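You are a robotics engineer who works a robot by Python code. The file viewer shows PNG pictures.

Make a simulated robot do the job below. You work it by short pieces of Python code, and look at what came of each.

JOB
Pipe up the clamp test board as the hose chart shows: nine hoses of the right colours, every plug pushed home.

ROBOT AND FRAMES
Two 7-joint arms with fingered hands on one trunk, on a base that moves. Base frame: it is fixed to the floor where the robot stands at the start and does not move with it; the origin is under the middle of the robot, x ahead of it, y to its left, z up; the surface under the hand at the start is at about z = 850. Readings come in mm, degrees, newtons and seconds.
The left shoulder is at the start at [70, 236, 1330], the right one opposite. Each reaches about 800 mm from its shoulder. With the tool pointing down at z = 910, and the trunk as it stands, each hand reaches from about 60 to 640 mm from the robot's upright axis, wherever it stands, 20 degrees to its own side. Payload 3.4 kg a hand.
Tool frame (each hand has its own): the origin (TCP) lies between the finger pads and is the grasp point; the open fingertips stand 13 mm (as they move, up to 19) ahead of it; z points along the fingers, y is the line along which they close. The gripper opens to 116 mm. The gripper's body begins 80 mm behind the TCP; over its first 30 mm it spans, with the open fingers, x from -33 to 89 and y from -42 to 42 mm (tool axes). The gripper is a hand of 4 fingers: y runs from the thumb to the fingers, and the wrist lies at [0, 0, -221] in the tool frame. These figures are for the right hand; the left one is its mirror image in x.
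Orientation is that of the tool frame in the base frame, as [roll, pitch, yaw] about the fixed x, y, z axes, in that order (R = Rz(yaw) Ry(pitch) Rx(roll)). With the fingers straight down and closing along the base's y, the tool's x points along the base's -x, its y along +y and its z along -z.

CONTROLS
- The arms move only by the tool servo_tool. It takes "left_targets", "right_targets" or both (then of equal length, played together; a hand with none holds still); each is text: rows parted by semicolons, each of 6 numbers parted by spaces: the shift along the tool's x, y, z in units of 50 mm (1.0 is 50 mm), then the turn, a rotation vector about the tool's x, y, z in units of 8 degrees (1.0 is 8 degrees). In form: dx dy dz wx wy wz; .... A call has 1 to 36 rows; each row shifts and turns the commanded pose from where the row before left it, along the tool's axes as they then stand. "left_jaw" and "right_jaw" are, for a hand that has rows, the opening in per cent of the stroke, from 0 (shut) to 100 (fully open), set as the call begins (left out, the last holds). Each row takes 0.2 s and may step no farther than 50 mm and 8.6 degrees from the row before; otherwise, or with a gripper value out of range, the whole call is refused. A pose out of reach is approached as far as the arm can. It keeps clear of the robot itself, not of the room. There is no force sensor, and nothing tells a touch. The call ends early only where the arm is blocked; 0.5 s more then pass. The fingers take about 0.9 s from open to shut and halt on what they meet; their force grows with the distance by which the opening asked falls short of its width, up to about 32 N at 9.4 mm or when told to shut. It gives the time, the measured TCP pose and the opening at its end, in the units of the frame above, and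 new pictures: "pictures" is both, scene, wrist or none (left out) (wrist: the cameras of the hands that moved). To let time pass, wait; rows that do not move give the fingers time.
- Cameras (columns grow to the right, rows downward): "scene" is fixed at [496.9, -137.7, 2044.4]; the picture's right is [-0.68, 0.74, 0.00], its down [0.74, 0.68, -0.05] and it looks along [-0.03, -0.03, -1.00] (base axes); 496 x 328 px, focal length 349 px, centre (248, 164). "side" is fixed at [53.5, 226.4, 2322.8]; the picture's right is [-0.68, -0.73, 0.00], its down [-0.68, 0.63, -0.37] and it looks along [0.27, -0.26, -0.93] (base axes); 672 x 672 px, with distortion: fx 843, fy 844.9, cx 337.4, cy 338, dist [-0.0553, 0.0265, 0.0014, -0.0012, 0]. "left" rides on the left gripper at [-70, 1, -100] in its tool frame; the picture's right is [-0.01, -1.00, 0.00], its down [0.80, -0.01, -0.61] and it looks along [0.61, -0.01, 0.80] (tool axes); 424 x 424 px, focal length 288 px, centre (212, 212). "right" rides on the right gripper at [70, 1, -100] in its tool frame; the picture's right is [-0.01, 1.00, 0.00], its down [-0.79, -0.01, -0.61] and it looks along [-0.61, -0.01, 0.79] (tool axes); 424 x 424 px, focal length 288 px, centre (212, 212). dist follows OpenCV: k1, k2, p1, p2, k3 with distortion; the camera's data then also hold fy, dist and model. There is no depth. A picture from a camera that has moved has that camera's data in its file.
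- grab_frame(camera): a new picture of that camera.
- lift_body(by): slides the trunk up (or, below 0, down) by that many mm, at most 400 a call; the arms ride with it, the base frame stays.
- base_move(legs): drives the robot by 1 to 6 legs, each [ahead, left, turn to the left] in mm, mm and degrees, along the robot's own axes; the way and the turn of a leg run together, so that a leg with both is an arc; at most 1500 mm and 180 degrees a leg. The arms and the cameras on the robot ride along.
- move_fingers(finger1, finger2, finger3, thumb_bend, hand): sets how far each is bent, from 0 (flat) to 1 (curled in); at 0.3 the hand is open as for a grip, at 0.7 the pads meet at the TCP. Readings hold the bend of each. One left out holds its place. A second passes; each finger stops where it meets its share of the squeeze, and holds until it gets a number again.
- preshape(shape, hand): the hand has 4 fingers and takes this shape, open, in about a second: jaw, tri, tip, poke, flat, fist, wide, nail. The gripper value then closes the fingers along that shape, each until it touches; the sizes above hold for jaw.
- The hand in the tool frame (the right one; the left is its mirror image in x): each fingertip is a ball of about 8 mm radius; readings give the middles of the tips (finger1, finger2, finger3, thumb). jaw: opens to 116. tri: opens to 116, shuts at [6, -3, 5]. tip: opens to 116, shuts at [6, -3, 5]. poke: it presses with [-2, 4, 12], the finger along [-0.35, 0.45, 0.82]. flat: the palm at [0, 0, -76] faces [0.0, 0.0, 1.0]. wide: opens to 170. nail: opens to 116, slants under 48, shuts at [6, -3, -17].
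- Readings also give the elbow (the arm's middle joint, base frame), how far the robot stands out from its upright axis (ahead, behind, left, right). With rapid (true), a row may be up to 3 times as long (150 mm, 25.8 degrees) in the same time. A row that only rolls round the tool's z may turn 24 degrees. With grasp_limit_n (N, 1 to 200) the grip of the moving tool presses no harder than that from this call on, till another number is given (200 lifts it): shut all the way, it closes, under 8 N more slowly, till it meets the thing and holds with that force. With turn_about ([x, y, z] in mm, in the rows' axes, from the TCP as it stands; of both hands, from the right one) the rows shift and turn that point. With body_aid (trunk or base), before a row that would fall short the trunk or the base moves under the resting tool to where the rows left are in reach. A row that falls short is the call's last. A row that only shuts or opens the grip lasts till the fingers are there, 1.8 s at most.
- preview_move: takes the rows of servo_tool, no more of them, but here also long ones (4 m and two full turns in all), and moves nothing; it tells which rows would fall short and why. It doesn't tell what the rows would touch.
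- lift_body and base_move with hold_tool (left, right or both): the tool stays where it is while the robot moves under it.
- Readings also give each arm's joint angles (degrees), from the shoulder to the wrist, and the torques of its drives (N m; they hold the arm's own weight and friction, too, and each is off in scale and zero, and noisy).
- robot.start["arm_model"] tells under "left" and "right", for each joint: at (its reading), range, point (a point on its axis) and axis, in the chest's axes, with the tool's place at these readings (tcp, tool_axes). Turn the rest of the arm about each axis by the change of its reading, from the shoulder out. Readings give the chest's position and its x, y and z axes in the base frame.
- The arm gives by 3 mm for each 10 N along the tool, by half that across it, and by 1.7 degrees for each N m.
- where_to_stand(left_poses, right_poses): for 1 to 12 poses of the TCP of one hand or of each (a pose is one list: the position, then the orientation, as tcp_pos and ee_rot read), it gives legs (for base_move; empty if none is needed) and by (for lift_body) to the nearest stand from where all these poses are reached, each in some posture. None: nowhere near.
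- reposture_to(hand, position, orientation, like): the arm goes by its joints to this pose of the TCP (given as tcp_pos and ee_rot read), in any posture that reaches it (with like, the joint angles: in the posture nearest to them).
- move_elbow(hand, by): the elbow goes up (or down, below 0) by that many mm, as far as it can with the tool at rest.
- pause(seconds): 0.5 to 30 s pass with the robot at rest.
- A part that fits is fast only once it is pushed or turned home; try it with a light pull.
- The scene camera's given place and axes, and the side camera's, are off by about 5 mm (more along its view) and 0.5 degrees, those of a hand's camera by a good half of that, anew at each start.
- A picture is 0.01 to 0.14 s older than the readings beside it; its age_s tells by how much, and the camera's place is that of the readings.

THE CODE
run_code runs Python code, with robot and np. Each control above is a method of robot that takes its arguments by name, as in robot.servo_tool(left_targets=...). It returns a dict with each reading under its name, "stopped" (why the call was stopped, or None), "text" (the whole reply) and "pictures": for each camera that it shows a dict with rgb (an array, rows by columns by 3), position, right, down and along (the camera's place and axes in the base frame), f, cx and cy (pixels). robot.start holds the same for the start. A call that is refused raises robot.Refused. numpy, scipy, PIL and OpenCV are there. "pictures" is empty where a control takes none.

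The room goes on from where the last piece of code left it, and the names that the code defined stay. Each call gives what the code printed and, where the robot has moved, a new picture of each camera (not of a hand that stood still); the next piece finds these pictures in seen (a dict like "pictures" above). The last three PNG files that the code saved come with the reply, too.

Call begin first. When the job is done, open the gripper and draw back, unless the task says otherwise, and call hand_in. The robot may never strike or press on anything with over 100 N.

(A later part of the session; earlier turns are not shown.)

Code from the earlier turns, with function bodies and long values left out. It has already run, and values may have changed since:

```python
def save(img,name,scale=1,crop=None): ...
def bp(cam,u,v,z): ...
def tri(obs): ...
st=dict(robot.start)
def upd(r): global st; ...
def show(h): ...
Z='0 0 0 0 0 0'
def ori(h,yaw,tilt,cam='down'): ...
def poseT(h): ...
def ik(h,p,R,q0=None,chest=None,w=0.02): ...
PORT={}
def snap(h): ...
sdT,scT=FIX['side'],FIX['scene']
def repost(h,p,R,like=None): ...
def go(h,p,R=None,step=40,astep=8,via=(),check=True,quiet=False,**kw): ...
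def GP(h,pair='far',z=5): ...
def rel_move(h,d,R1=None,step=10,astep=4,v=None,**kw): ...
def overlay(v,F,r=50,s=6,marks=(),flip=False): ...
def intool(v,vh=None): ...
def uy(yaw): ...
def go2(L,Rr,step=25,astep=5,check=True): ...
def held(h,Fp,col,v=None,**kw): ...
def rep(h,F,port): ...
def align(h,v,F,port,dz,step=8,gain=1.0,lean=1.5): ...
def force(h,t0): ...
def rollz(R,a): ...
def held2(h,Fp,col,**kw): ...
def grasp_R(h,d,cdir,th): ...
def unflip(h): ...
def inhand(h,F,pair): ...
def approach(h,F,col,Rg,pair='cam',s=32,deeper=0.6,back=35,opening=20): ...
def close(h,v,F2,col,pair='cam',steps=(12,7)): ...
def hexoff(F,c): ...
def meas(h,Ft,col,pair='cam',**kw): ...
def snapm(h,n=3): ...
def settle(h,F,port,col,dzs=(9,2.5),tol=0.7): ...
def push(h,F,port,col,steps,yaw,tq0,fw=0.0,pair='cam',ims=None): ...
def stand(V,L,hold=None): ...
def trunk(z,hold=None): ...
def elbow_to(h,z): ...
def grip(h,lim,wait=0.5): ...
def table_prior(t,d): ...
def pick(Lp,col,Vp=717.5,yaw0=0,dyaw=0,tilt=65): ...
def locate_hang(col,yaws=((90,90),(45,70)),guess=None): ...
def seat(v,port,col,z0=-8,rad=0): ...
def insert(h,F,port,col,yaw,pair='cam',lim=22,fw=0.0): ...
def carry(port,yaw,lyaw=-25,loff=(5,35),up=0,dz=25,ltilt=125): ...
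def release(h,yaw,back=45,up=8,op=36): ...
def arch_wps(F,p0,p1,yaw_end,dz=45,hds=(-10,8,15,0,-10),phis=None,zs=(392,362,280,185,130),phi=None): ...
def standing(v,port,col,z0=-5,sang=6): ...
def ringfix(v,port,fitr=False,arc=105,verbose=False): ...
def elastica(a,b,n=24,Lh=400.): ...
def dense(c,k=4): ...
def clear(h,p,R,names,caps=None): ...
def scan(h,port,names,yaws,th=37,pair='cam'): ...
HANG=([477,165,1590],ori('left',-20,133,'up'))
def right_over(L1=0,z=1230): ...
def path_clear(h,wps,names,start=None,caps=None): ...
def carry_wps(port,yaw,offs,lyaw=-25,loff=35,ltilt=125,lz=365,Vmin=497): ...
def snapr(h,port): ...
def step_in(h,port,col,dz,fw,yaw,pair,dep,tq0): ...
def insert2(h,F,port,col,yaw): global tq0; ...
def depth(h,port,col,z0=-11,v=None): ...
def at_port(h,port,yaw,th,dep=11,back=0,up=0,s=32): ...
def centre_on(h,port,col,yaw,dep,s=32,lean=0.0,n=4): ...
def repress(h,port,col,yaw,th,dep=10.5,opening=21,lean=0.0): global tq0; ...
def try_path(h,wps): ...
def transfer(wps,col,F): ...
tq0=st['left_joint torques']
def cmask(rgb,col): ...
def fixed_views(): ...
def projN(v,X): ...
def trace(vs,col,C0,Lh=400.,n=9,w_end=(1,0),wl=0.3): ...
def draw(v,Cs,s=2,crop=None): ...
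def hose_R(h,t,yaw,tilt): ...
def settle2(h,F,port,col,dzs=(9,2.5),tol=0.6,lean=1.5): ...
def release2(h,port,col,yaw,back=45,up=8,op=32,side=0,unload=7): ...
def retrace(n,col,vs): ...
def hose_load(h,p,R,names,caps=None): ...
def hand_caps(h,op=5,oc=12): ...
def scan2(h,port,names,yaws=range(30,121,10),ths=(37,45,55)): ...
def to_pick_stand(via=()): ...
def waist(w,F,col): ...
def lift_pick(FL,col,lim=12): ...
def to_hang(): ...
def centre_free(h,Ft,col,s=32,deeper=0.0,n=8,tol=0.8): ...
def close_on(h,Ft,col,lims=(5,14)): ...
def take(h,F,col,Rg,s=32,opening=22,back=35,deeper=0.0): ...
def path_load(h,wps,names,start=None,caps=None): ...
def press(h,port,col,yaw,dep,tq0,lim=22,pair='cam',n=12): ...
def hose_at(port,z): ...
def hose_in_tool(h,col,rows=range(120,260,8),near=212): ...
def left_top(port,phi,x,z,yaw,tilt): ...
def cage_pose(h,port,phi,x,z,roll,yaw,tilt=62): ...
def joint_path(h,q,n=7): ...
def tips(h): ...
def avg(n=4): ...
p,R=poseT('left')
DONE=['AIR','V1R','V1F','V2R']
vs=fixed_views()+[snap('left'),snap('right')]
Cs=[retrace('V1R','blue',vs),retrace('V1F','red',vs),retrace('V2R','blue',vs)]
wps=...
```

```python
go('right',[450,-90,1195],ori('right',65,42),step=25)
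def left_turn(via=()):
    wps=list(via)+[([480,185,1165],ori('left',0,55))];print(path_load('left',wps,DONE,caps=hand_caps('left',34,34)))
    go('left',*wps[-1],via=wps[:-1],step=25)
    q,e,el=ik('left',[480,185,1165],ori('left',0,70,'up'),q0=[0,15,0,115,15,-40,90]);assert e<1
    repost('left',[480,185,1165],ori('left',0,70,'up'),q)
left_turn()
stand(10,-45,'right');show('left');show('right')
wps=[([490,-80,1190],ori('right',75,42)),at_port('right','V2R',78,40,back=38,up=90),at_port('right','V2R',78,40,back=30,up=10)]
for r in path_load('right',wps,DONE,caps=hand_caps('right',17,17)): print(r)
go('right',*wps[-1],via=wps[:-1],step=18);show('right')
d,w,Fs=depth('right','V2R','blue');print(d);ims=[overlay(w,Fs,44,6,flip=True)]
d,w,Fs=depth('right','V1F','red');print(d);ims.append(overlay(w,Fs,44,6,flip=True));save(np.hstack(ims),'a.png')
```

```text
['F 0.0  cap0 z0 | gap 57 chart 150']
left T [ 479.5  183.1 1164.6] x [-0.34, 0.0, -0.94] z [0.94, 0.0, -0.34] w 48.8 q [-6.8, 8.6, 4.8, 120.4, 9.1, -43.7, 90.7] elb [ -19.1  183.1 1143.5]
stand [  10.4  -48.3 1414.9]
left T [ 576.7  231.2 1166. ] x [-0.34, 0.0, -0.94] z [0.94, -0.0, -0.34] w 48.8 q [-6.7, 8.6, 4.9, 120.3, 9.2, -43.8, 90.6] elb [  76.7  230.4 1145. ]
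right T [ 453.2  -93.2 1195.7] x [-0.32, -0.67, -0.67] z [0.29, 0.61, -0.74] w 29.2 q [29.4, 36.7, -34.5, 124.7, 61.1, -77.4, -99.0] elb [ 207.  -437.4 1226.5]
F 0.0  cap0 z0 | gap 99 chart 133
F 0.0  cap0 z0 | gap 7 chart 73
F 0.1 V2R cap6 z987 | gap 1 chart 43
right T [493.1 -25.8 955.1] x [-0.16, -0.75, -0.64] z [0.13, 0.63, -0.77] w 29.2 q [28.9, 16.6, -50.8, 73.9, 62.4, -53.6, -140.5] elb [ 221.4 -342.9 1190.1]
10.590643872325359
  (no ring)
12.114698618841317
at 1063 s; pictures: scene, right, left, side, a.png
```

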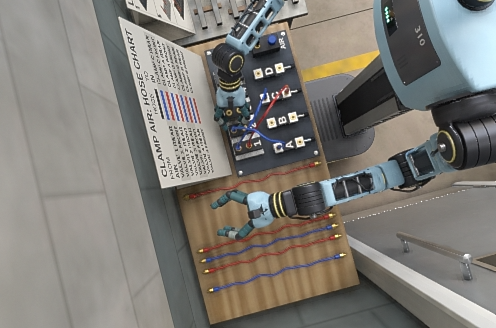

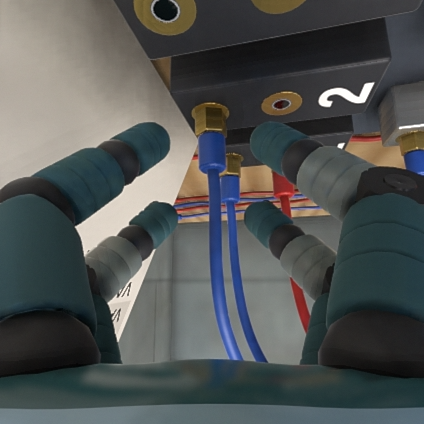

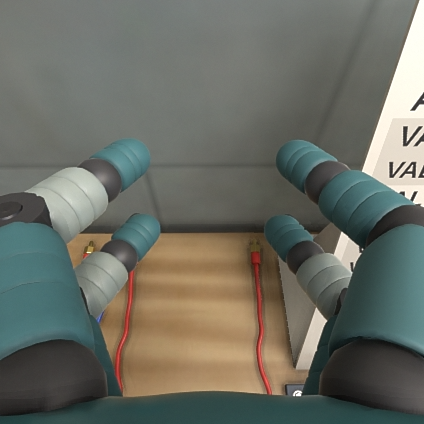

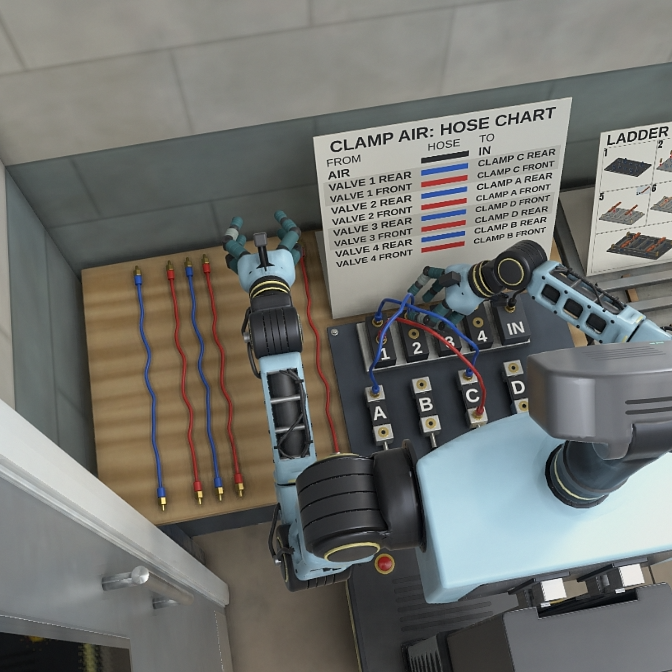

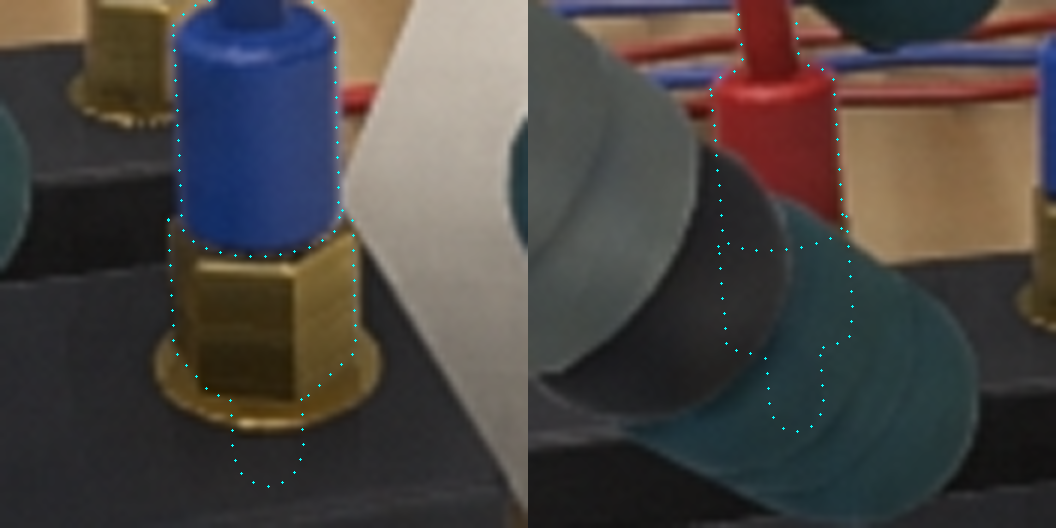

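```python
def press(h,port,col,yaw,dep,tq0,lim=22,pair='cam',n=12,nmin=0):
    upd(robot.servo_tool(**{h+'_targets':Z},grasp_limit_n=lim));ims=[];still=0;prev_=dep
    for i in range(n):
        dep,o,f,im=step_in(h,port,col,2.5,0,yaw,pair,dep,tq0);ims.append(im)
        still=still+1 if (dep>9.5 and dep-prev_<0.35) else 0;prev_=dep
        if abs(o)>6 or np.linalg.norm(f)>29: break
        if i+1>=nmin and ((still>=2 and dep>11.1) or (still>=1 and dep>11.2 and f[2]>14) or (still>=3 and f[2]>18)): break
    return dep,ims
def repress(h,port,col,yaw,th,dep=10.5,opening=21,lean=0.0):
    global tq0
    go(h,*at_port(h,port,yaw,th,dep,back=4),step=10,**{h+'_jaw':opening},grasp_limit_n=200)
    dep,im=centre_on(h,port,col,yaw,dep,lean=lean);ims=[im];tq0=st[h+'_joint torques']
    for lim in (5,14): grip(h,lim,0)
    dep,o,f,im=step_in(h,port,col,0,0,yaw,'cam',dep,tq0);ims.append(im)
    if abs(o)>4: print('OFF CENTRE');return dep,ims
    dep,i2=press(h,port,col,yaw,dep,tq0,nmin=5,n=7);return dep,ims+i2[-1:]
dep,ims=repress('right','V2R','blue',78,40,10.8)
ims.append(release2('right','V2R','blue',78,back=32,up=10,op=24,unload=8))
d,w,Fs=depth('right','V2R','blue');print(d)
save(np.hstack(ims),'a.png');save(overlay(w,Fs,44,6,flip=True),'b.png')
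```

```text
centre: fwd 4.4 left 0.3 up -0.5 dep 10.6 [-0.4 -1.4]
  centre: fwd -0.2 left 0.6 up -0.0 dep 11.0 [ 0.2 -1.2]
  grip 5 [0.66, 0.71, 0.71, 0.68] [[18.6, 14.4, 4.9], [-19.2, 6.0, 4.2], [-19.0, -6.2, 5.0], [19.8, -11.7, 3.3]]
  grip 14 [0.66, 0.72, 0.71, 0.68] [[19.0, 13.1, 4.3], [-19.4, 5.5, 2.6], [-19.3, -4.9, 2.9], [18.6, -9.9, 4.4]]
  depth 11.3 F [ 1.6  1.3 -1. ] gap 23.0   in hand: s 32.1  beyond pads -0.1  y 0.5  th 40.8  side lean -1.5  width 5.0 sc []
  depth 10.8 F [1.7 0.8 1.9] gap 23.0   in hand: s 32.4  beyond pads 1.1  y 0.1  th 40.5  side lean -1.8  width 5.3 sc []
  depth 11.1 F [4.  0.4 5.9] gap 23.3   in hand: s 32.3  beyond pads 0.9  y 0.3  th 40.8  side lean -1.7  width 5.4 sc []
  depth 11.2 F [3.2 0.  9.6] gap 23.3   in hand: s 31.9  beyond pads 1.0  y 0.3  th 40.7  side lean -1.6  width 5.5 sc []
  depth 11.4 F [ 5.6  0.5 14.3] gap 23.3   in hand: s 30.4  beyond pads -0.7  y 0.2  th 40.6  side lean -1.6  width 5.7 sc []
  depth 11.5 F [ 8.3  0.6 17.2] gap 23.3   in hand: s 29.7  beyond pads -0.6  y 0.5  th 40.5  side lean -1.4  width 5.9 sc []
  released, depth 10.9
11.186731794445564
at 1074 s; pictures: scene, side, a.png, b.png
```

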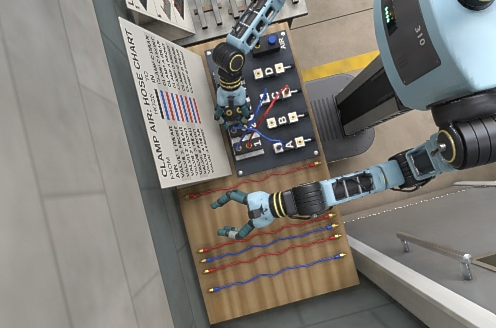

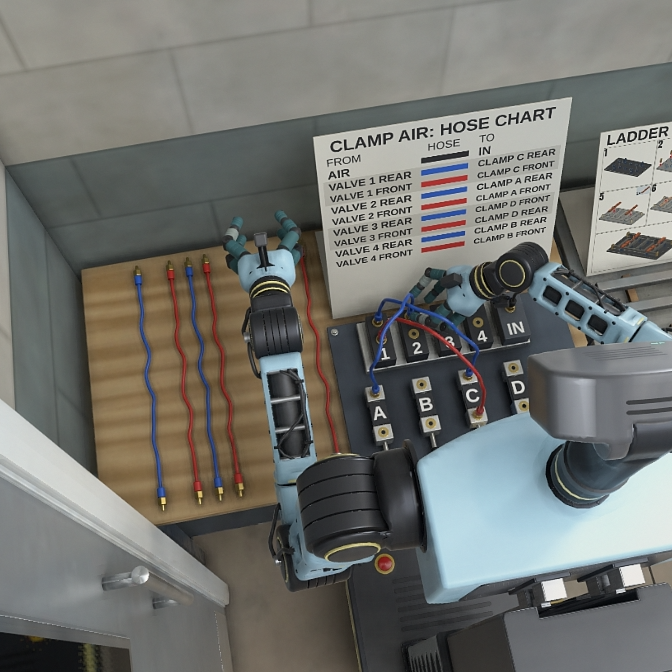

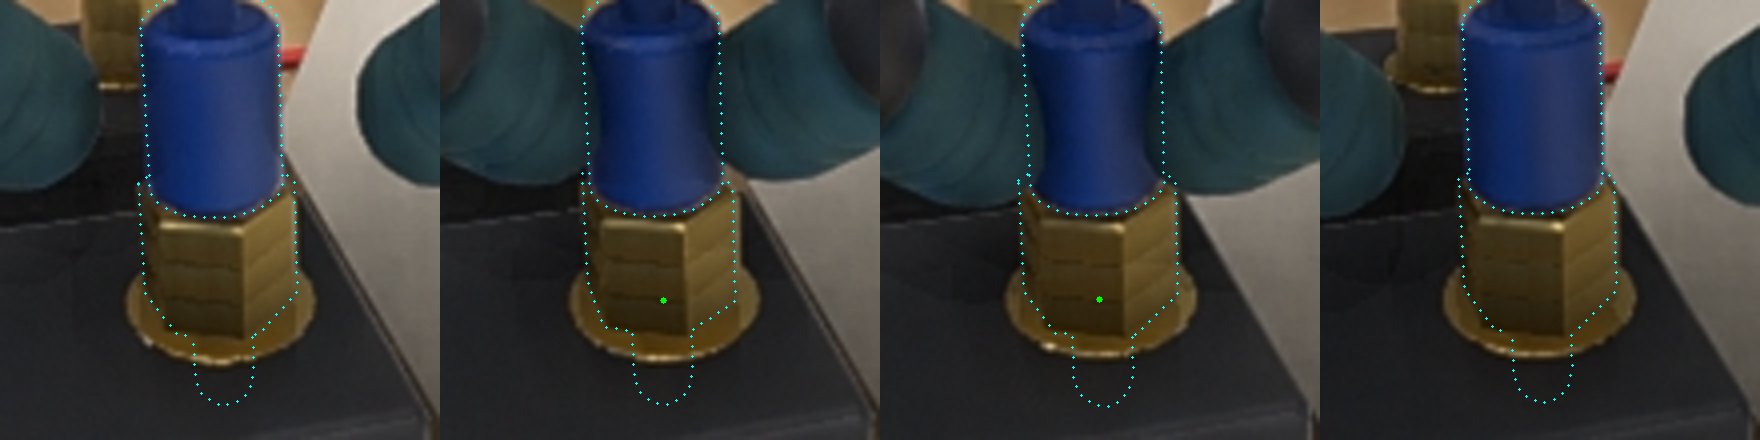

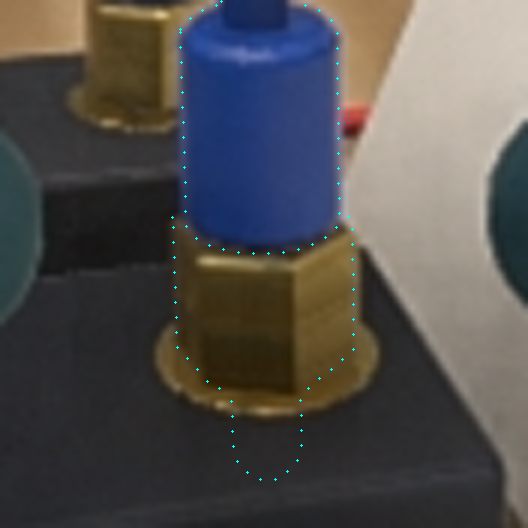

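```python
go('right',[490,-80,1190],ori('right',75,42),via=[at_port('right','V2R',78,40,back=40,up=90)],step=18)
def park_right(via=()):
    go('right',[440,-440,1130],ori('right',5,45),via=list(via)+[([470,-260,1190],ori('right',25,42))],step=30);show('right')
park_right()
trunk(1232,'right');show('left')
FL,ims=pick(350,'red');show('left');save(ims[0],'a.png')
```

```text
right T [ 439.7 -442.4 1128. ] x [-0.7, -0.06, -0.71] z [0.7, 0.06, -0.71] w 29.8 q [-39.6, 46.6, 29.9, 130.1, 47.9, -52.9, -81.6] elb [ -17.4 -497.  1261.8]
left T [576.7 230.7 983.7] x [-0.34, 0.0, -0.94] z [0.94, -0.0, -0.34] w 48.8 q [-6.4, 8.6, 4.8, 120.1, 9.2, -43.9, 90.6] elb [ 80.8 229.2 960.4]
  fingers [0.48, 0.63, 0.63, 0.48] [[-18.8, 40.4, 4.9], [19.2, 18.9, 4.9], [19.3, -18.6, 4.0], [-18.9, -39.9, 4.5]]
plug [717.9 350.  857. ] 1.7 [1.29]
  err [-0.7  0.1 -0.4]
  in hand: s 31.5  beyond pads 2.7  y 0.1  th 27.0  side lean 0.1  width 64.8 sc [1.26]
     hex -12
left T [691.5 349.6 877.9] x [-0.42, -0.01, -0.91] z [0.91, 0.03, -0.42] w 64.8 q [18.8, 22.1, 1.0, 68.7, 34.5, -25.2, 74.3] elb [ 191.   292.7 1002.2]
at 1091 s; pictures: scene, right, left, side, a.png
```

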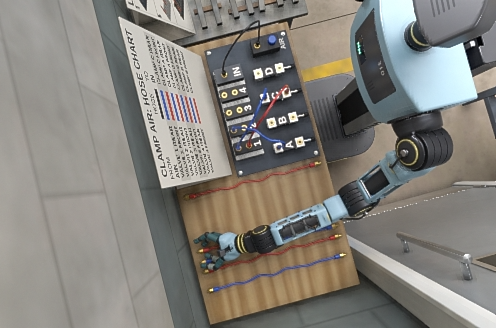

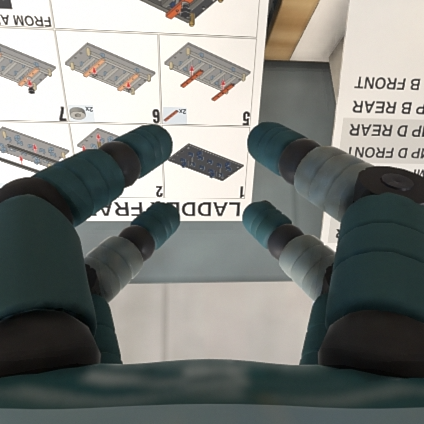

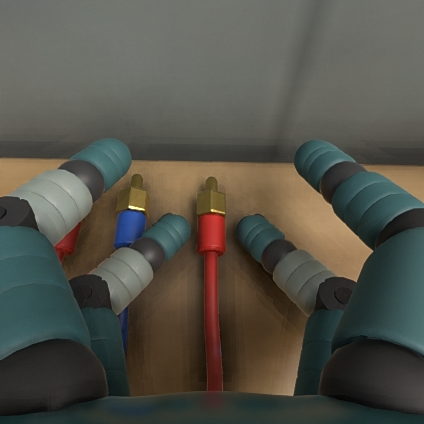

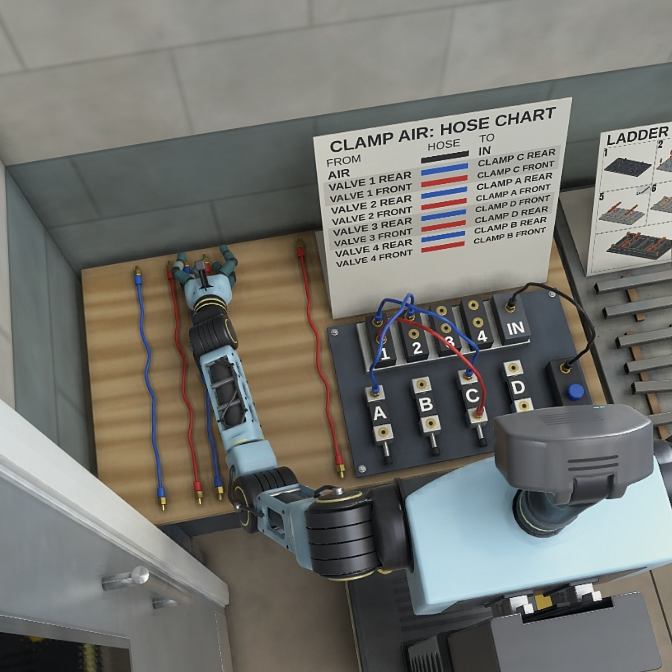

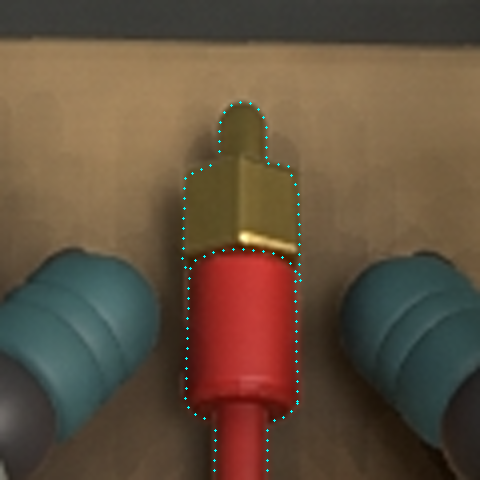

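```python
FL,ims=lift_pick(FL,'red',20)
def to_hang():
    p,R=poseT('left');L0=min(p[1],265)
    go('left',[660,L0,970],ori('left',0,78,'up'),step=15,astep=4)
    trunk(1415,'right')
    wps=[([565,L0,1270],ori('left',0,105,'up')),([505,min(L0,240),1400],ori('left',-5,125,'up')),HANG]
    go('left',*wps[-1],via=wps[:-1],step=18,astep=5);show('left')
to_hang()
w,FL=meas('left',FL,'red','far');print('waist',waist(w,FL,'red'));ims.append(overlay(intool(w),FL,60,4));save(np.hstack(ims),'b.png')
go('right',[440,-420,1200],None);right_over();elbow_to('right',1290);upd(robot.pause(seconds=6))
F,vs=locate_hang('red',yaws=((40,80),(80,80)));show('right')
save(np.hstack([overlay(v,F,55,4,flip=True) for v in vs]),'a.png')
scan2('right','V2F',DONE,range(50,91,5),(45,50,55,60))
```

```text
grip 5 [0.71, 0.68, 0.66, 0.7] [[-19.3, 7.5, 4.2], [19.1, 11.0, 4.0], [19.0, -14.9, 4.3], [-17.8, -4.9, 4.2]]
  grip 20 [0.71, 0.69, 0.67, 0.72] [[-18.4, 5.4, 4.0], [19.4, 10.3, 3.0], [18.9, -12.7, 4.3], [-18.7, -2.9, 2.9]]
  in hand: s 31.7  beyond pads 3.9  y -2.3  th 27.8  side lean -0.1  width 2.1 sc [1.14]
     hex -12
  waist 9.4
  fingers [0.57, 0.69, 0.66, 0.48] [[-18.7, 25.8, 5.2], [19.1, 10.1, 4.5], [18.8, -13.6, 3.8], [-19.1, -40.4, 5.2]]
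  fingers [0.49, 0.69, 0.66, 0.48] [[-18.9, 38.9, 4.9], [19.1, 10.1, 4.5], [18.8, -13.6, 3.8], [-19.1, -40.4, 5.2]]
  in hand: s 31.5  beyond pads 2.8  y -2.4  th 25.2  side lean -0.4  width 64.2 sc [1.14]
     hex -10
  waist 10.1
left T [ 476.3  164.6 1591. ] x [0.64, -0.23, -0.73] z [0.68, -0.25, 0.68] w 64.2 q [16.6, 16.5, 5.2, 141.6, 28.7, -22.6, 94.1] elb [ 182.8  264.8 1169.7]
  in hand: s 30.6  beyond pads 1.5  y -1.9  th 27.3  side lean -0.1  width 64.2 sc [0.88]
     hex 2
waist 9.2
right T [ 449.4   -0.6 1232.9] x [-0.34, -0.71, -0.61] z [0.26, 0.56, -0.79] w 45.1 q [48.5, 21.4, -49.7, 117.1, 56.0, -85.5, -83.8] elb [ 285.6 -365.2 1253.5]
  left at [ 476.5  167.3 1590.3] chest [  11.   -46.  1413.8]
  left at [ 476.5  166.9 1590.4] chest [  12.7  -46.9 1413.9]
hang [ 475.9  164.2 1127. ] [-3.1  1.4 -0.5] [-0.004, -0.011, -1.0] [1.12, 1.12]
right T [ 466.4   94.4 1181.5] x [-0.14, -0.78, -0.61] z [0.11, 0.6, -0.79] w 45.1 q [59.2, 10.4, -65.8, 92.7, 65.0, -69.5, -99.6] elb [ 316. -310. 1283.]
V2F right ['V2R']
  th 45 50:1.8/5.4(-20) 55:1.6/4.9(-12) 60:1.5/4.1(-4) 65:1.5/3.3(-5) 70:1.5/2.8(-7) 75:1.5/2.4(-8) 80:1.5/2.0(-9) 85:1.4/9.0(-11) 90:9.0/9.0(-11)
  th 50 50:2.7/3.6(-21) 55:0.9/3.3(-13) 60:1.0/3.2(-4) 65:1.0/2.9(-3) 70:1.1/2.6(-4) 75:1.2/2.4(-5) 80:1.3/2.2(-6) 85:1.4/9.0(-8) 90:9.0/9.0(-9)
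  th 55 50:9.0/9.0(-23) 55:1.0/1.9(-13) 60:0.4/2.1(-4) 65:0.5/2.2(0) 70:0.6/2.1(-1) 75:0.8/2.1(-2) 80:1.0/2.1(-5) 85:1.1/8.0(-15) 90:4.5/9.0(-20)
  th 60 50:9.0/9.0(-24) 55:1.6/1.6(-15) 60:0.1/1.1(-5) 65:0.0/1.4(1) 70:0.2/1.6(1) 75:0.4/1.7(0) 80:0.6/1.8(-6) 85:0.8/1.9(-19) 90:1.0/9.0(-33)
at 1134 s; pictures: scene, right, left, side, b.png, a.png
```

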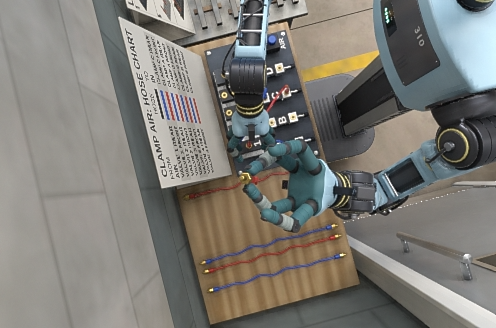

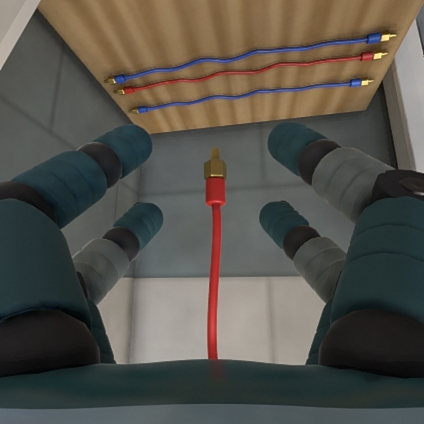

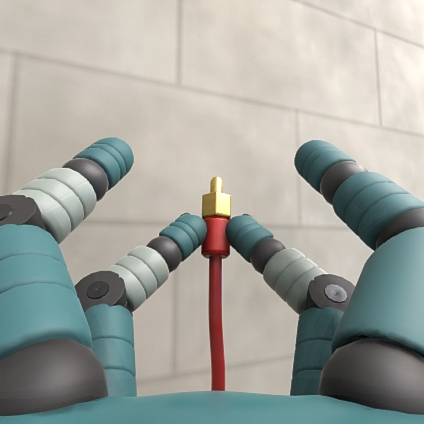

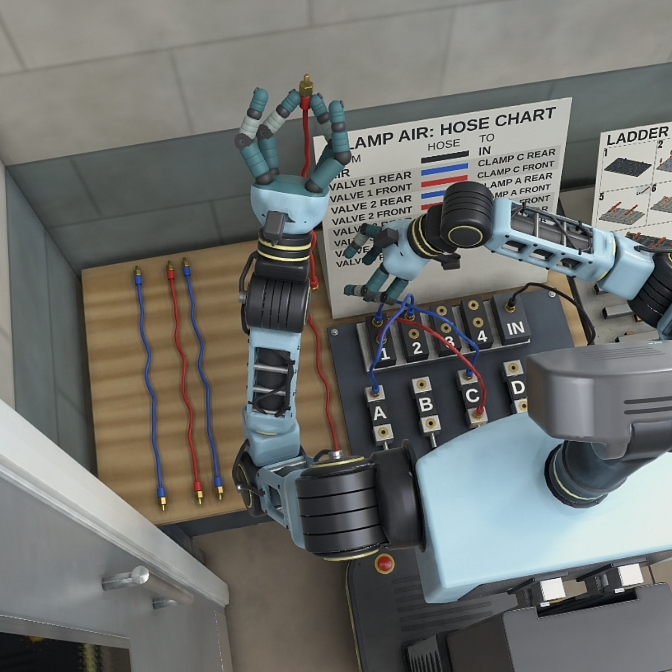

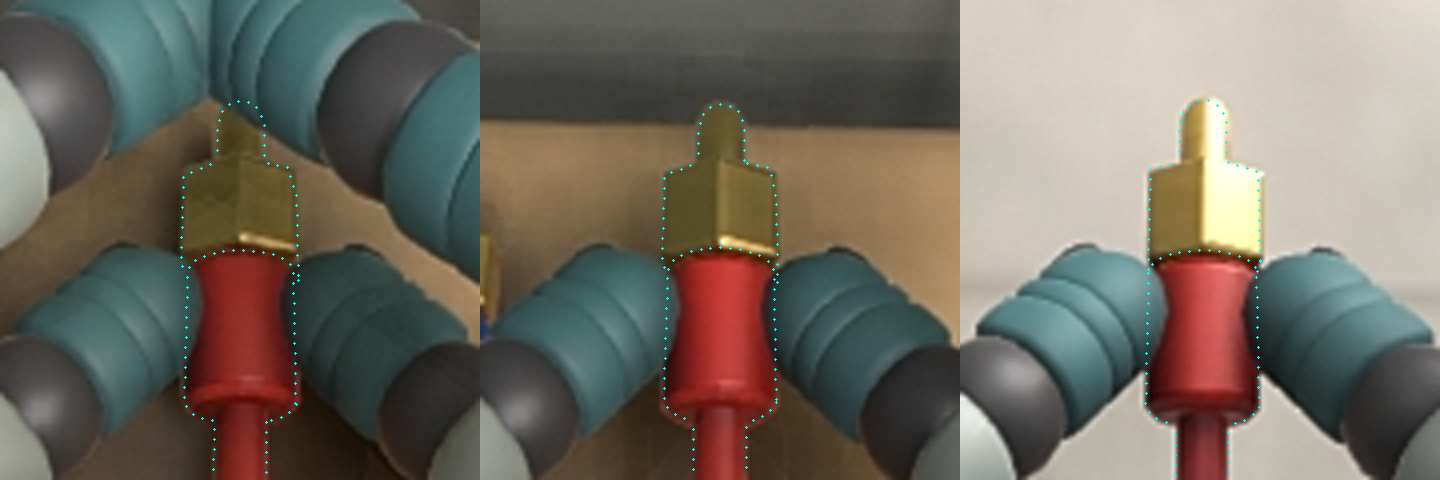

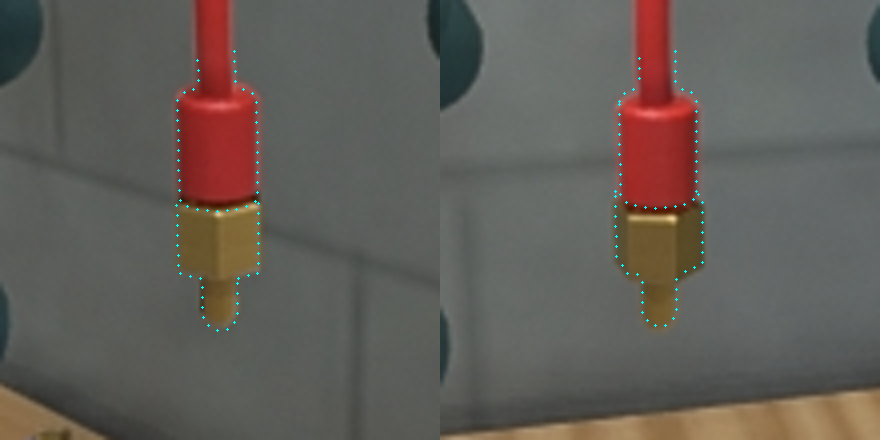

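```python
FR,ims=take('right',F,'red',grasp_R('right',F['d'],-uy(66),55))
save(np.hstack(ims),'a.png');show('right')
for offs in ([(35,-15,205),(45,-15,100),(40,-8,30),(12,0,14)],[(45,0,205),(50,0,100),(40,0,30),(12,0,14)],[(30,-25,205),(35,-25,100),(35,-10,30),(12,0,14)]):
    Lw,Rw=carry_wps('V2F',66,offs,loff=25,Vmin=497,lz=378);print(offs)
    for r in path_load('right',Rw,DONE): print('  ',r)
try_path('right',Rw)
```

```text
along 0.8 toward cam -1.4 y -1.2  swing 0.7 [1.05]
  along 0.7 toward cam -0.8 y -0.5  swing 0.3 [1.07]
  grip 5 [0.68, 0.7, 0.71, 0.66] [[19.0, 11.2, 5.2], [-19.5, 7.7, 5.5], [-18.7, -4.3, 4.3], [18.1, -13.6, 4.6]]
  in hand: s 32.8  beyond pads 0.8  y -1.9  th 53.1  side lean -1.2  width 4.4 sc [1.13]
     hex 21
     waist 11.7
  grip 14 [0.68, 0.71, 0.72, 0.66] [[18.5, 10.9, 3.8], [-19.2, 5.5, 5.3], [-20.0, -3.7, 4.9], [18.1, -11.6, 3.6]]
  in hand: s 33.4  beyond pads 1.3  y -1.9  th 53.0  side lean -2.0  width 4.9 sc [1.14]
     hex 23
     waist 10.9
right T [ 479.9  172.7 1177.1] x [-0.24, -0.53, -0.81] z [0.33, 0.74, -0.58] w 4.9 q [50.2, 2.6, -67.9, 89.7, 41.1, -51.0, -81.3] elb [ 296.1 -274.1 1246.3]
[(35, -15, 205), (45, -15, 100), (40, -8, 30), (12, 0, 14)]
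   F 0.0  cap0 z0 | gap 61 chart 145
   F 0.0  cap0 z0 | gap 8 chart 121
   F 0.0  cap0 z0 | gap 5 chart 99
   F 0.0 V1R cap13 z1052 | gap 2 chart 90
[(45, 0, 205), (50, 0, 100), (40, 0, 30), (12, 0, 14)]
   F 0.0  cap0 z0 | gap 57 chart 146
   F 0.0 V1R cap1 z1060 | gap -1 chart 135
   F 0.1 V1R cap2 z1052 | gap -6 chart 106
   F 0.0 V1R cap8 z1055 | gap 1 chart 90
[(30, -25, 205), (35, -25, 100), (35, -10, 30), (12, 0, 14)]
   F 0.0  cap0 z0 | gap 64 chart 144
   F 0.0  cap0 z0 | gap 15 chart 108
   F 0.0  cap0 z0 | gap 5 chart 96
   F 0.0 V1R cap13 z1052 | gap 2 chart 90
   qmin [  30.    5.  -69.   89.   43.  -51. -119.] qmax [ 50.  43. -58. 115.  68. -26. -82.] err 0.0 elbow L -284 z 1204..1265 end [  30.   31.  -69.   89.   65.  -26. -118.]
    every row is in reach
at 1141 s; pictures: scene, right, side, a.png
```

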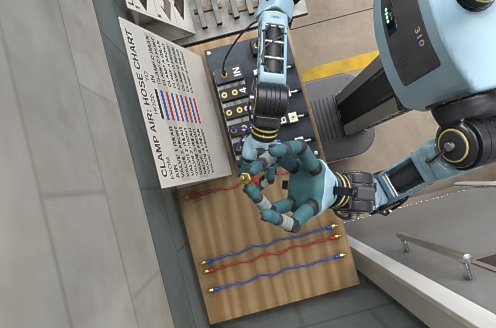

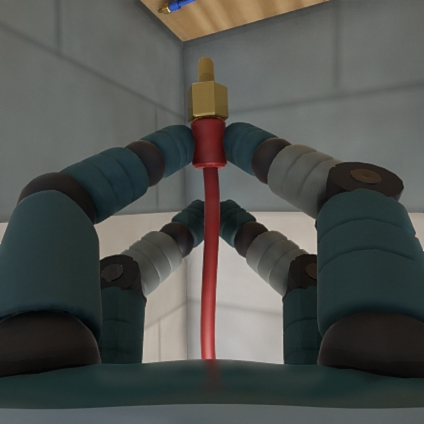

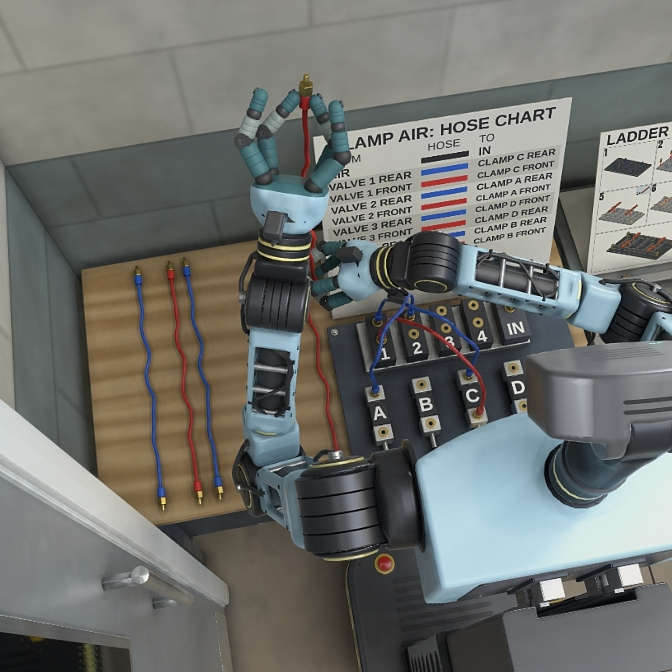

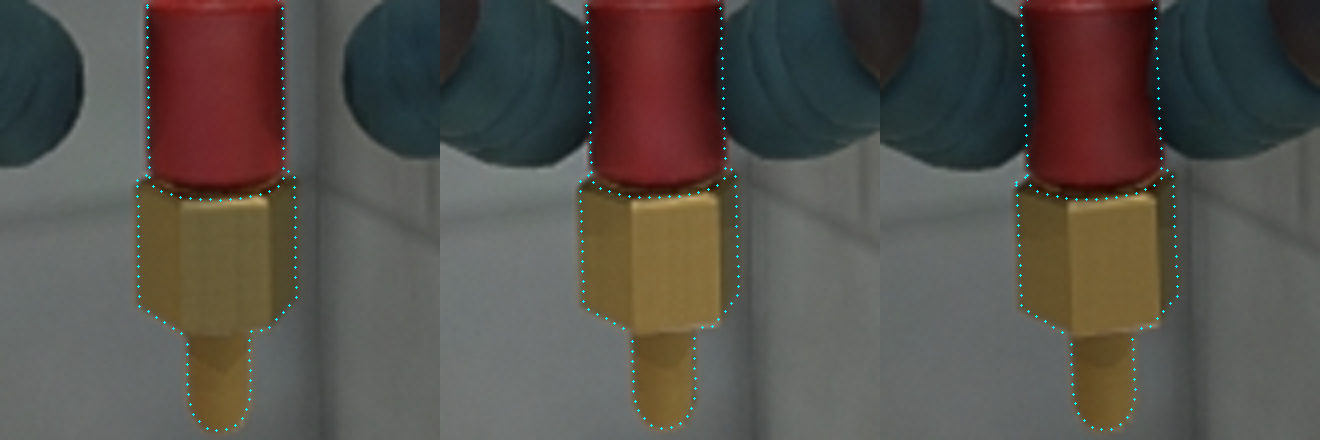

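```python
Lw,Rw=carry_wps('V2F',66,[(30,-25,205),(35,-25,100),(35,-10,30),(10,0,14)],loff=25,Vmin=497,lz=378)
go2(Lw,Rw,step=16);show('left');show('right')
def spare(port):
    vl=snap('left');return 452-np.linalg.norm(vl['p']+vl['R']@GP('left','far',4)-(PORT[port]-[0,0,12]))
v,FR=held('right',FR,'red');rep('right',FR,'V2F');inhand('right',FR,'cam');print('waist',waist(v,FR,'red'))
w,FL=meas('left',FL,'red','far');print('waist',waist(w,FL,'red'),'spare',spare('V2F'))
save(v['rgb'],'a.png',2)
```

```text
left T [ 495.8   11.  1354.7] x [0.52, -0.25, -0.82] z [0.74, -0.34, 0.58] w 64.2 q [-9.6, 5.6, -22.0, 123.0, -2.6, 13.3, 95.1] elb [  62.   203.7 1139.5]
right T [463.6 -13.2 975.1] x [-0.27, -0.54, -0.8] z [0.31, 0.74, -0.6] w 4.9 q [30.7, 30.7, -69.7, 89.1, 64.6, -25.1, -117.1] elb [ 208.3 -403.8 1203. ]
  tip-port [ -2.9 -11.1  15. ] lean [-0.4 -1.1] tool [45.8 -2.  22.1] th 54.3 w 4.9
  in hand: s 32.9  beyond pads -1.3  y -2.0  th 54.3  side lean -1.9  width 4.9 sc [1.06]
waist 10.7
  in hand: s 30.6  beyond pads 2.7  y -2.2  th 24.6  side lean -0.5  width 64.2 sc [0.76]
     hex 3
waist 8.6 spare 6.163256735746472
at 1148 s; pictures: scene, right, left, side, a.png
```

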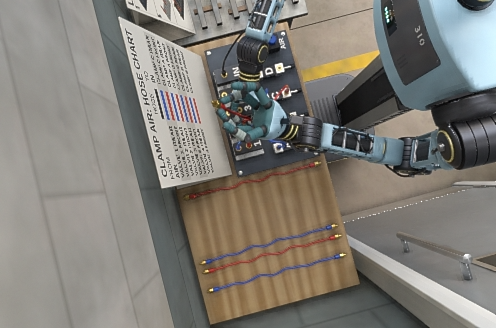

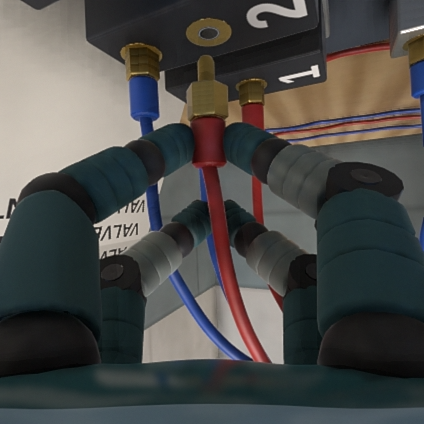

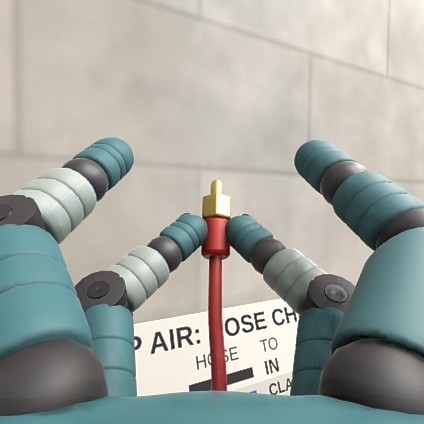

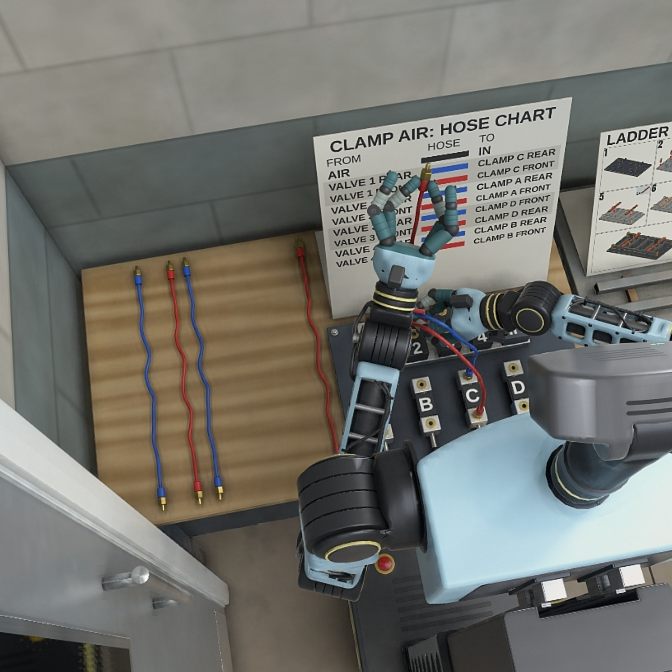

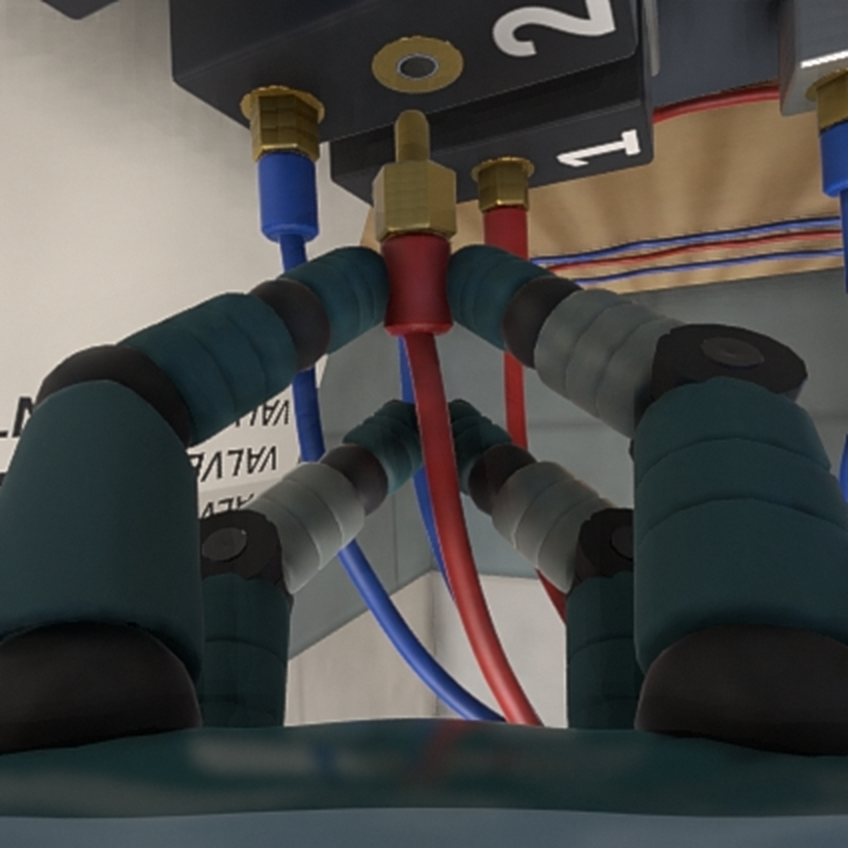

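```python
rel_move('left',[0,0,-6])
dep,ims=insert2('right',FR,'V2F','red',66)
save(np.hstack(ims),'a.png');save(snap('right')['rgb'],'b.png',2)
```

```text
ring None [1.05]  tip-port [ 0.6 -1.9  9.5] lean [-0.8 -0.6] tool [45.9 -1.6 21.9] th 54.0 w 4.9
  ring None [1.05]  tip-port [-0.1 -1.5  9.4] lean [-0.8 -0.6] tool [45.9 -1.7 21.9] th 54.2 w 4.9
  ring [-0.5 -0.5] [1.06]  tip-port [-0.   1.4  1.5] lean [-0.3  0.6] tool [45.3 -1.7 22.9] th 52.8 w 4.9
  ring None [1.06]  tip-port [-0.6  0.2  2.1] lean [-0.4  0.9] tool [45.3 -1.6 22.6] th 52.5 w 4.9
  ring None [1.07]  tip-port [-0.5  1.2  1.1] lean [-0.1  0.6] tool [45.2 -1.7 23.1] th 52.6 w 4.9
  ring None [1.08]  tip-port [ 0.2 -1.5  3.9] lean [-0.6  0.2] tool [45.5 -1.6 22.7] th 53.3 w 4.9
  in hand: s 33.0  beyond pads -1.3  y -1.6  th 53.3  side lean -1.3  width 4.9 sc [1.08]
  depth -1.0 F [-0.9 -2.   1.8] gap 22.3   in hand: s 32.4  beyond pads -0.3  y -1.1  th 53.8  side lean -0.7  width 4.9 sc []
  depth 1.4 F [-2.2 -2.8  2.5] gap 22.3   in hand: s 33.5  beyond pads 0.9  y -1.0  th 52.8  side lean -0.3  width 4.9 sc []
  depth 3.6 F [-0.5 -1.6  5.4] gap 23.0   in hand: s 32.4  beyond pads -1.5  y -1.3  th 53.1  side lean -1.2  width 4.9 sc []
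  depth 5.9 F [2.  1.1 3.9] gap 23.0   in hand: s 31.9  beyond pads -3.1  y -1.3  th 53.2  side lean -1.4  width 4.9 sc []
  depth 6.0 F [1.9 0.8 6.9] gap 23.0   in hand: s 32.4  beyond pads -0.6  y -1.6  th 53.3  side lean -1.6  width 4.9 sc []
  depth 7.0 F [ 0.7 -1.7 10.5] gap 23.0   in hand: s 32.2  beyond pads -0.3  y -1.5  th 53.3  side lean -1.5  width 5.3 sc []
  depth 10.0 F [-0.2 -1.5 11.1] gap 23.0   in hand: s 31.3  beyond pads -0.5  y -1.2  th 54.1  side lean -1.4  width 5.3 sc []
  depth 11.5 F [ 0.1 -1.7 12.1] gap 23.3   in hand: s 31.1  beyond pads -2.3  y -1.3  th 54.4  side lean -1.7  width 5.4 sc []
  depth 11.4 F [-0.1 -0.1 14.9] gap 22.0   in hand: s 31.1  beyond pads -1.4  y -1.1  th 54.5  side lean -1.6  width 5.4 sc []
at 1160 s; pictures: scene, right, left, side, a.png, b.png
```

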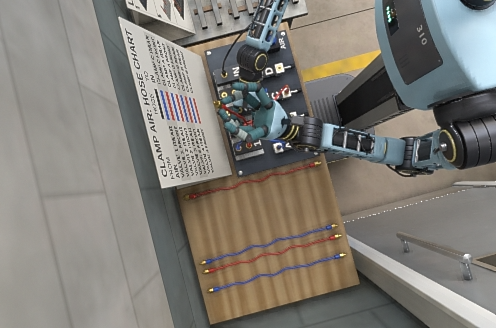

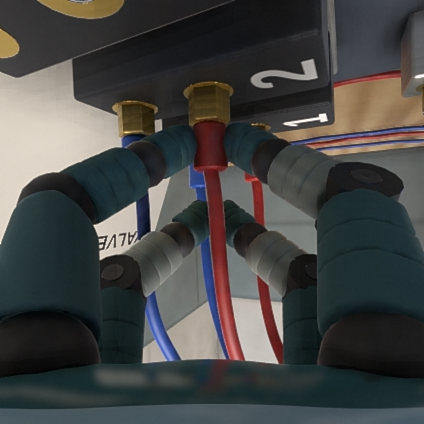

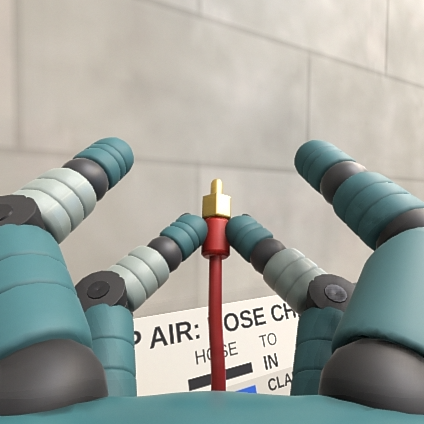

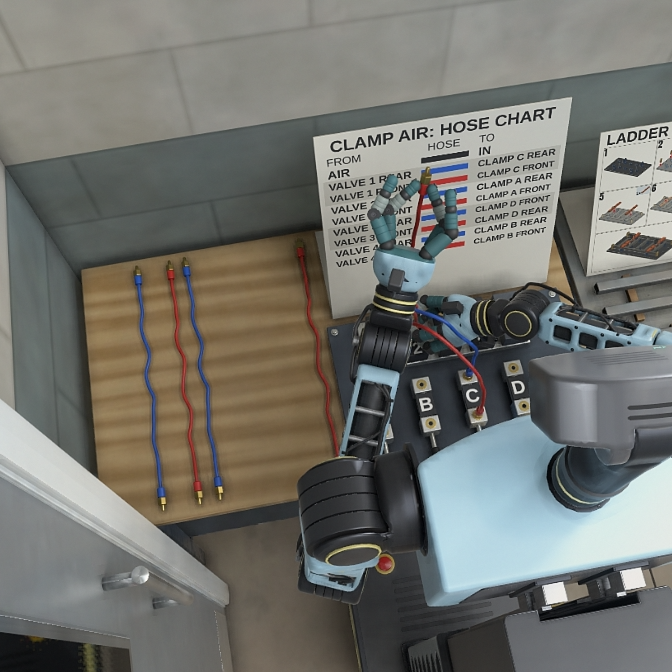

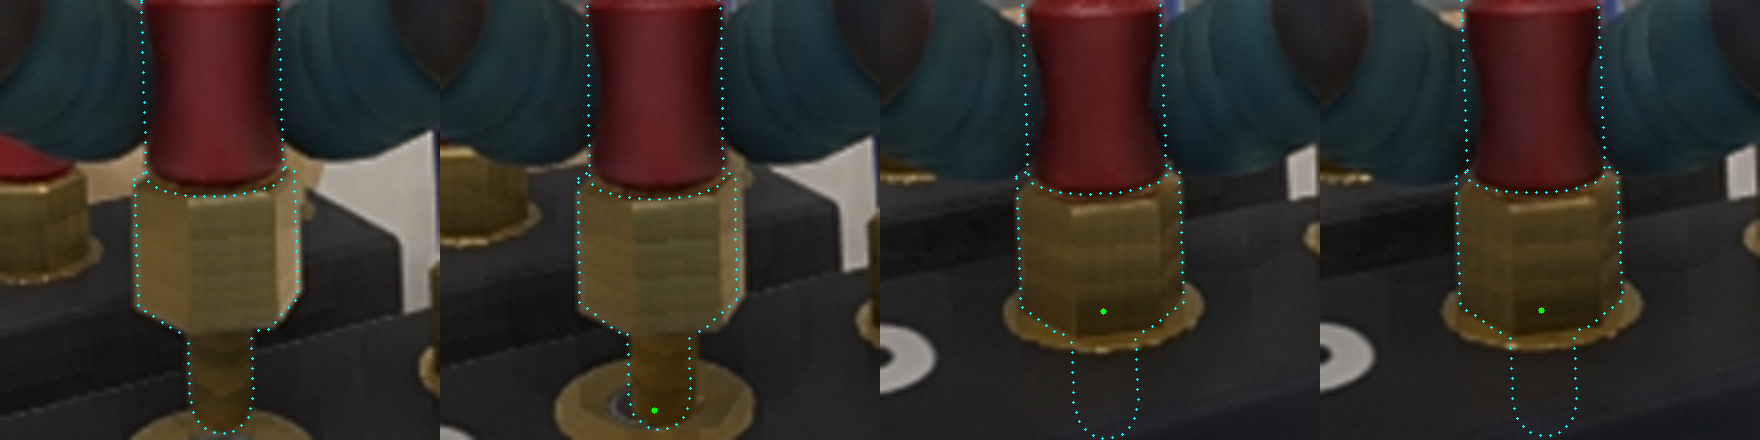

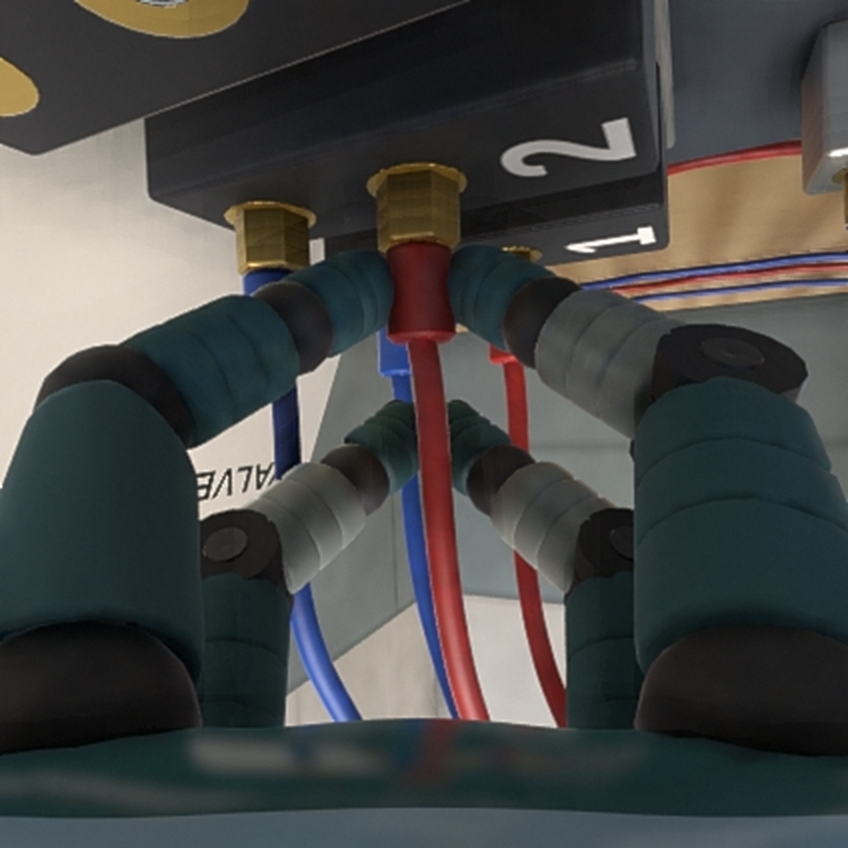

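```python
dep,o,f,im=step_in('right','V2F','red',2.5,0,66,'cam',dep,tq0)
def release3(h,port,col,yaw,back=42,unload=8,op=16,side=0,up=0):
    rel_move(h,[0,0,unload],step=3)
    upd(robot.servo_tool(**{h+'_targets':Z,h+'_jaw':op},grasp_limit_n=200));print('  open',st[h+'_fingertips'])
    p,R=poseT(h);go(h,p-back*uy(yaw)+side*uy(yaw+90)+[0,0,up+6],None,via=[(p-14*uy(yaw),None)],step=8)
def look(h,pts,r=40,s=6):
    ims=[];v=snap(h)
    for pt,c in pts:
        d,w,Fs=depth(h,pt,c,v=v);print(pt,'%.1f'%d);ims.append(overlay(w,Fs,r,s,flip=True))
    return ims
release3('right','V2F','red',66,back=38,side=-6)
p,R=poseT('right');rel_move('right',[0,0,14])
save(np.hstack(look('right',[('V2F','red'),('V2R','blue'),('V1F','red')])),'a.png');show('right')
```

```text
depth 11.5 F [ 1.1  0.6 17. ] gap 22.0   in hand: s 30.1  beyond pads -1.6  y -1.0  th 54.6  side lean -1.8  width 5.4 sc []
  open [[19.1, 18.4, 4.8], [-18.7, 16.5, 4.2], [-19.3, -16.6, 3.7], [18.8, -17.1, 5.1]]
V2F 10.9
  (no ring)
V2R 11.0
  (no ring)
V1F 10.9
right T [456.2 -40.1 966.3] x [-0.27, -0.54, -0.8] z [0.31, 0.74, -0.6] w 18.5 q [28.9, 34.8, -69.3, 90.1, 70.8, -23.2, -124.0] elb [ 200.3 -422.1 1209.6]
at 1165 s; pictures: scene, right, side, a.png
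```

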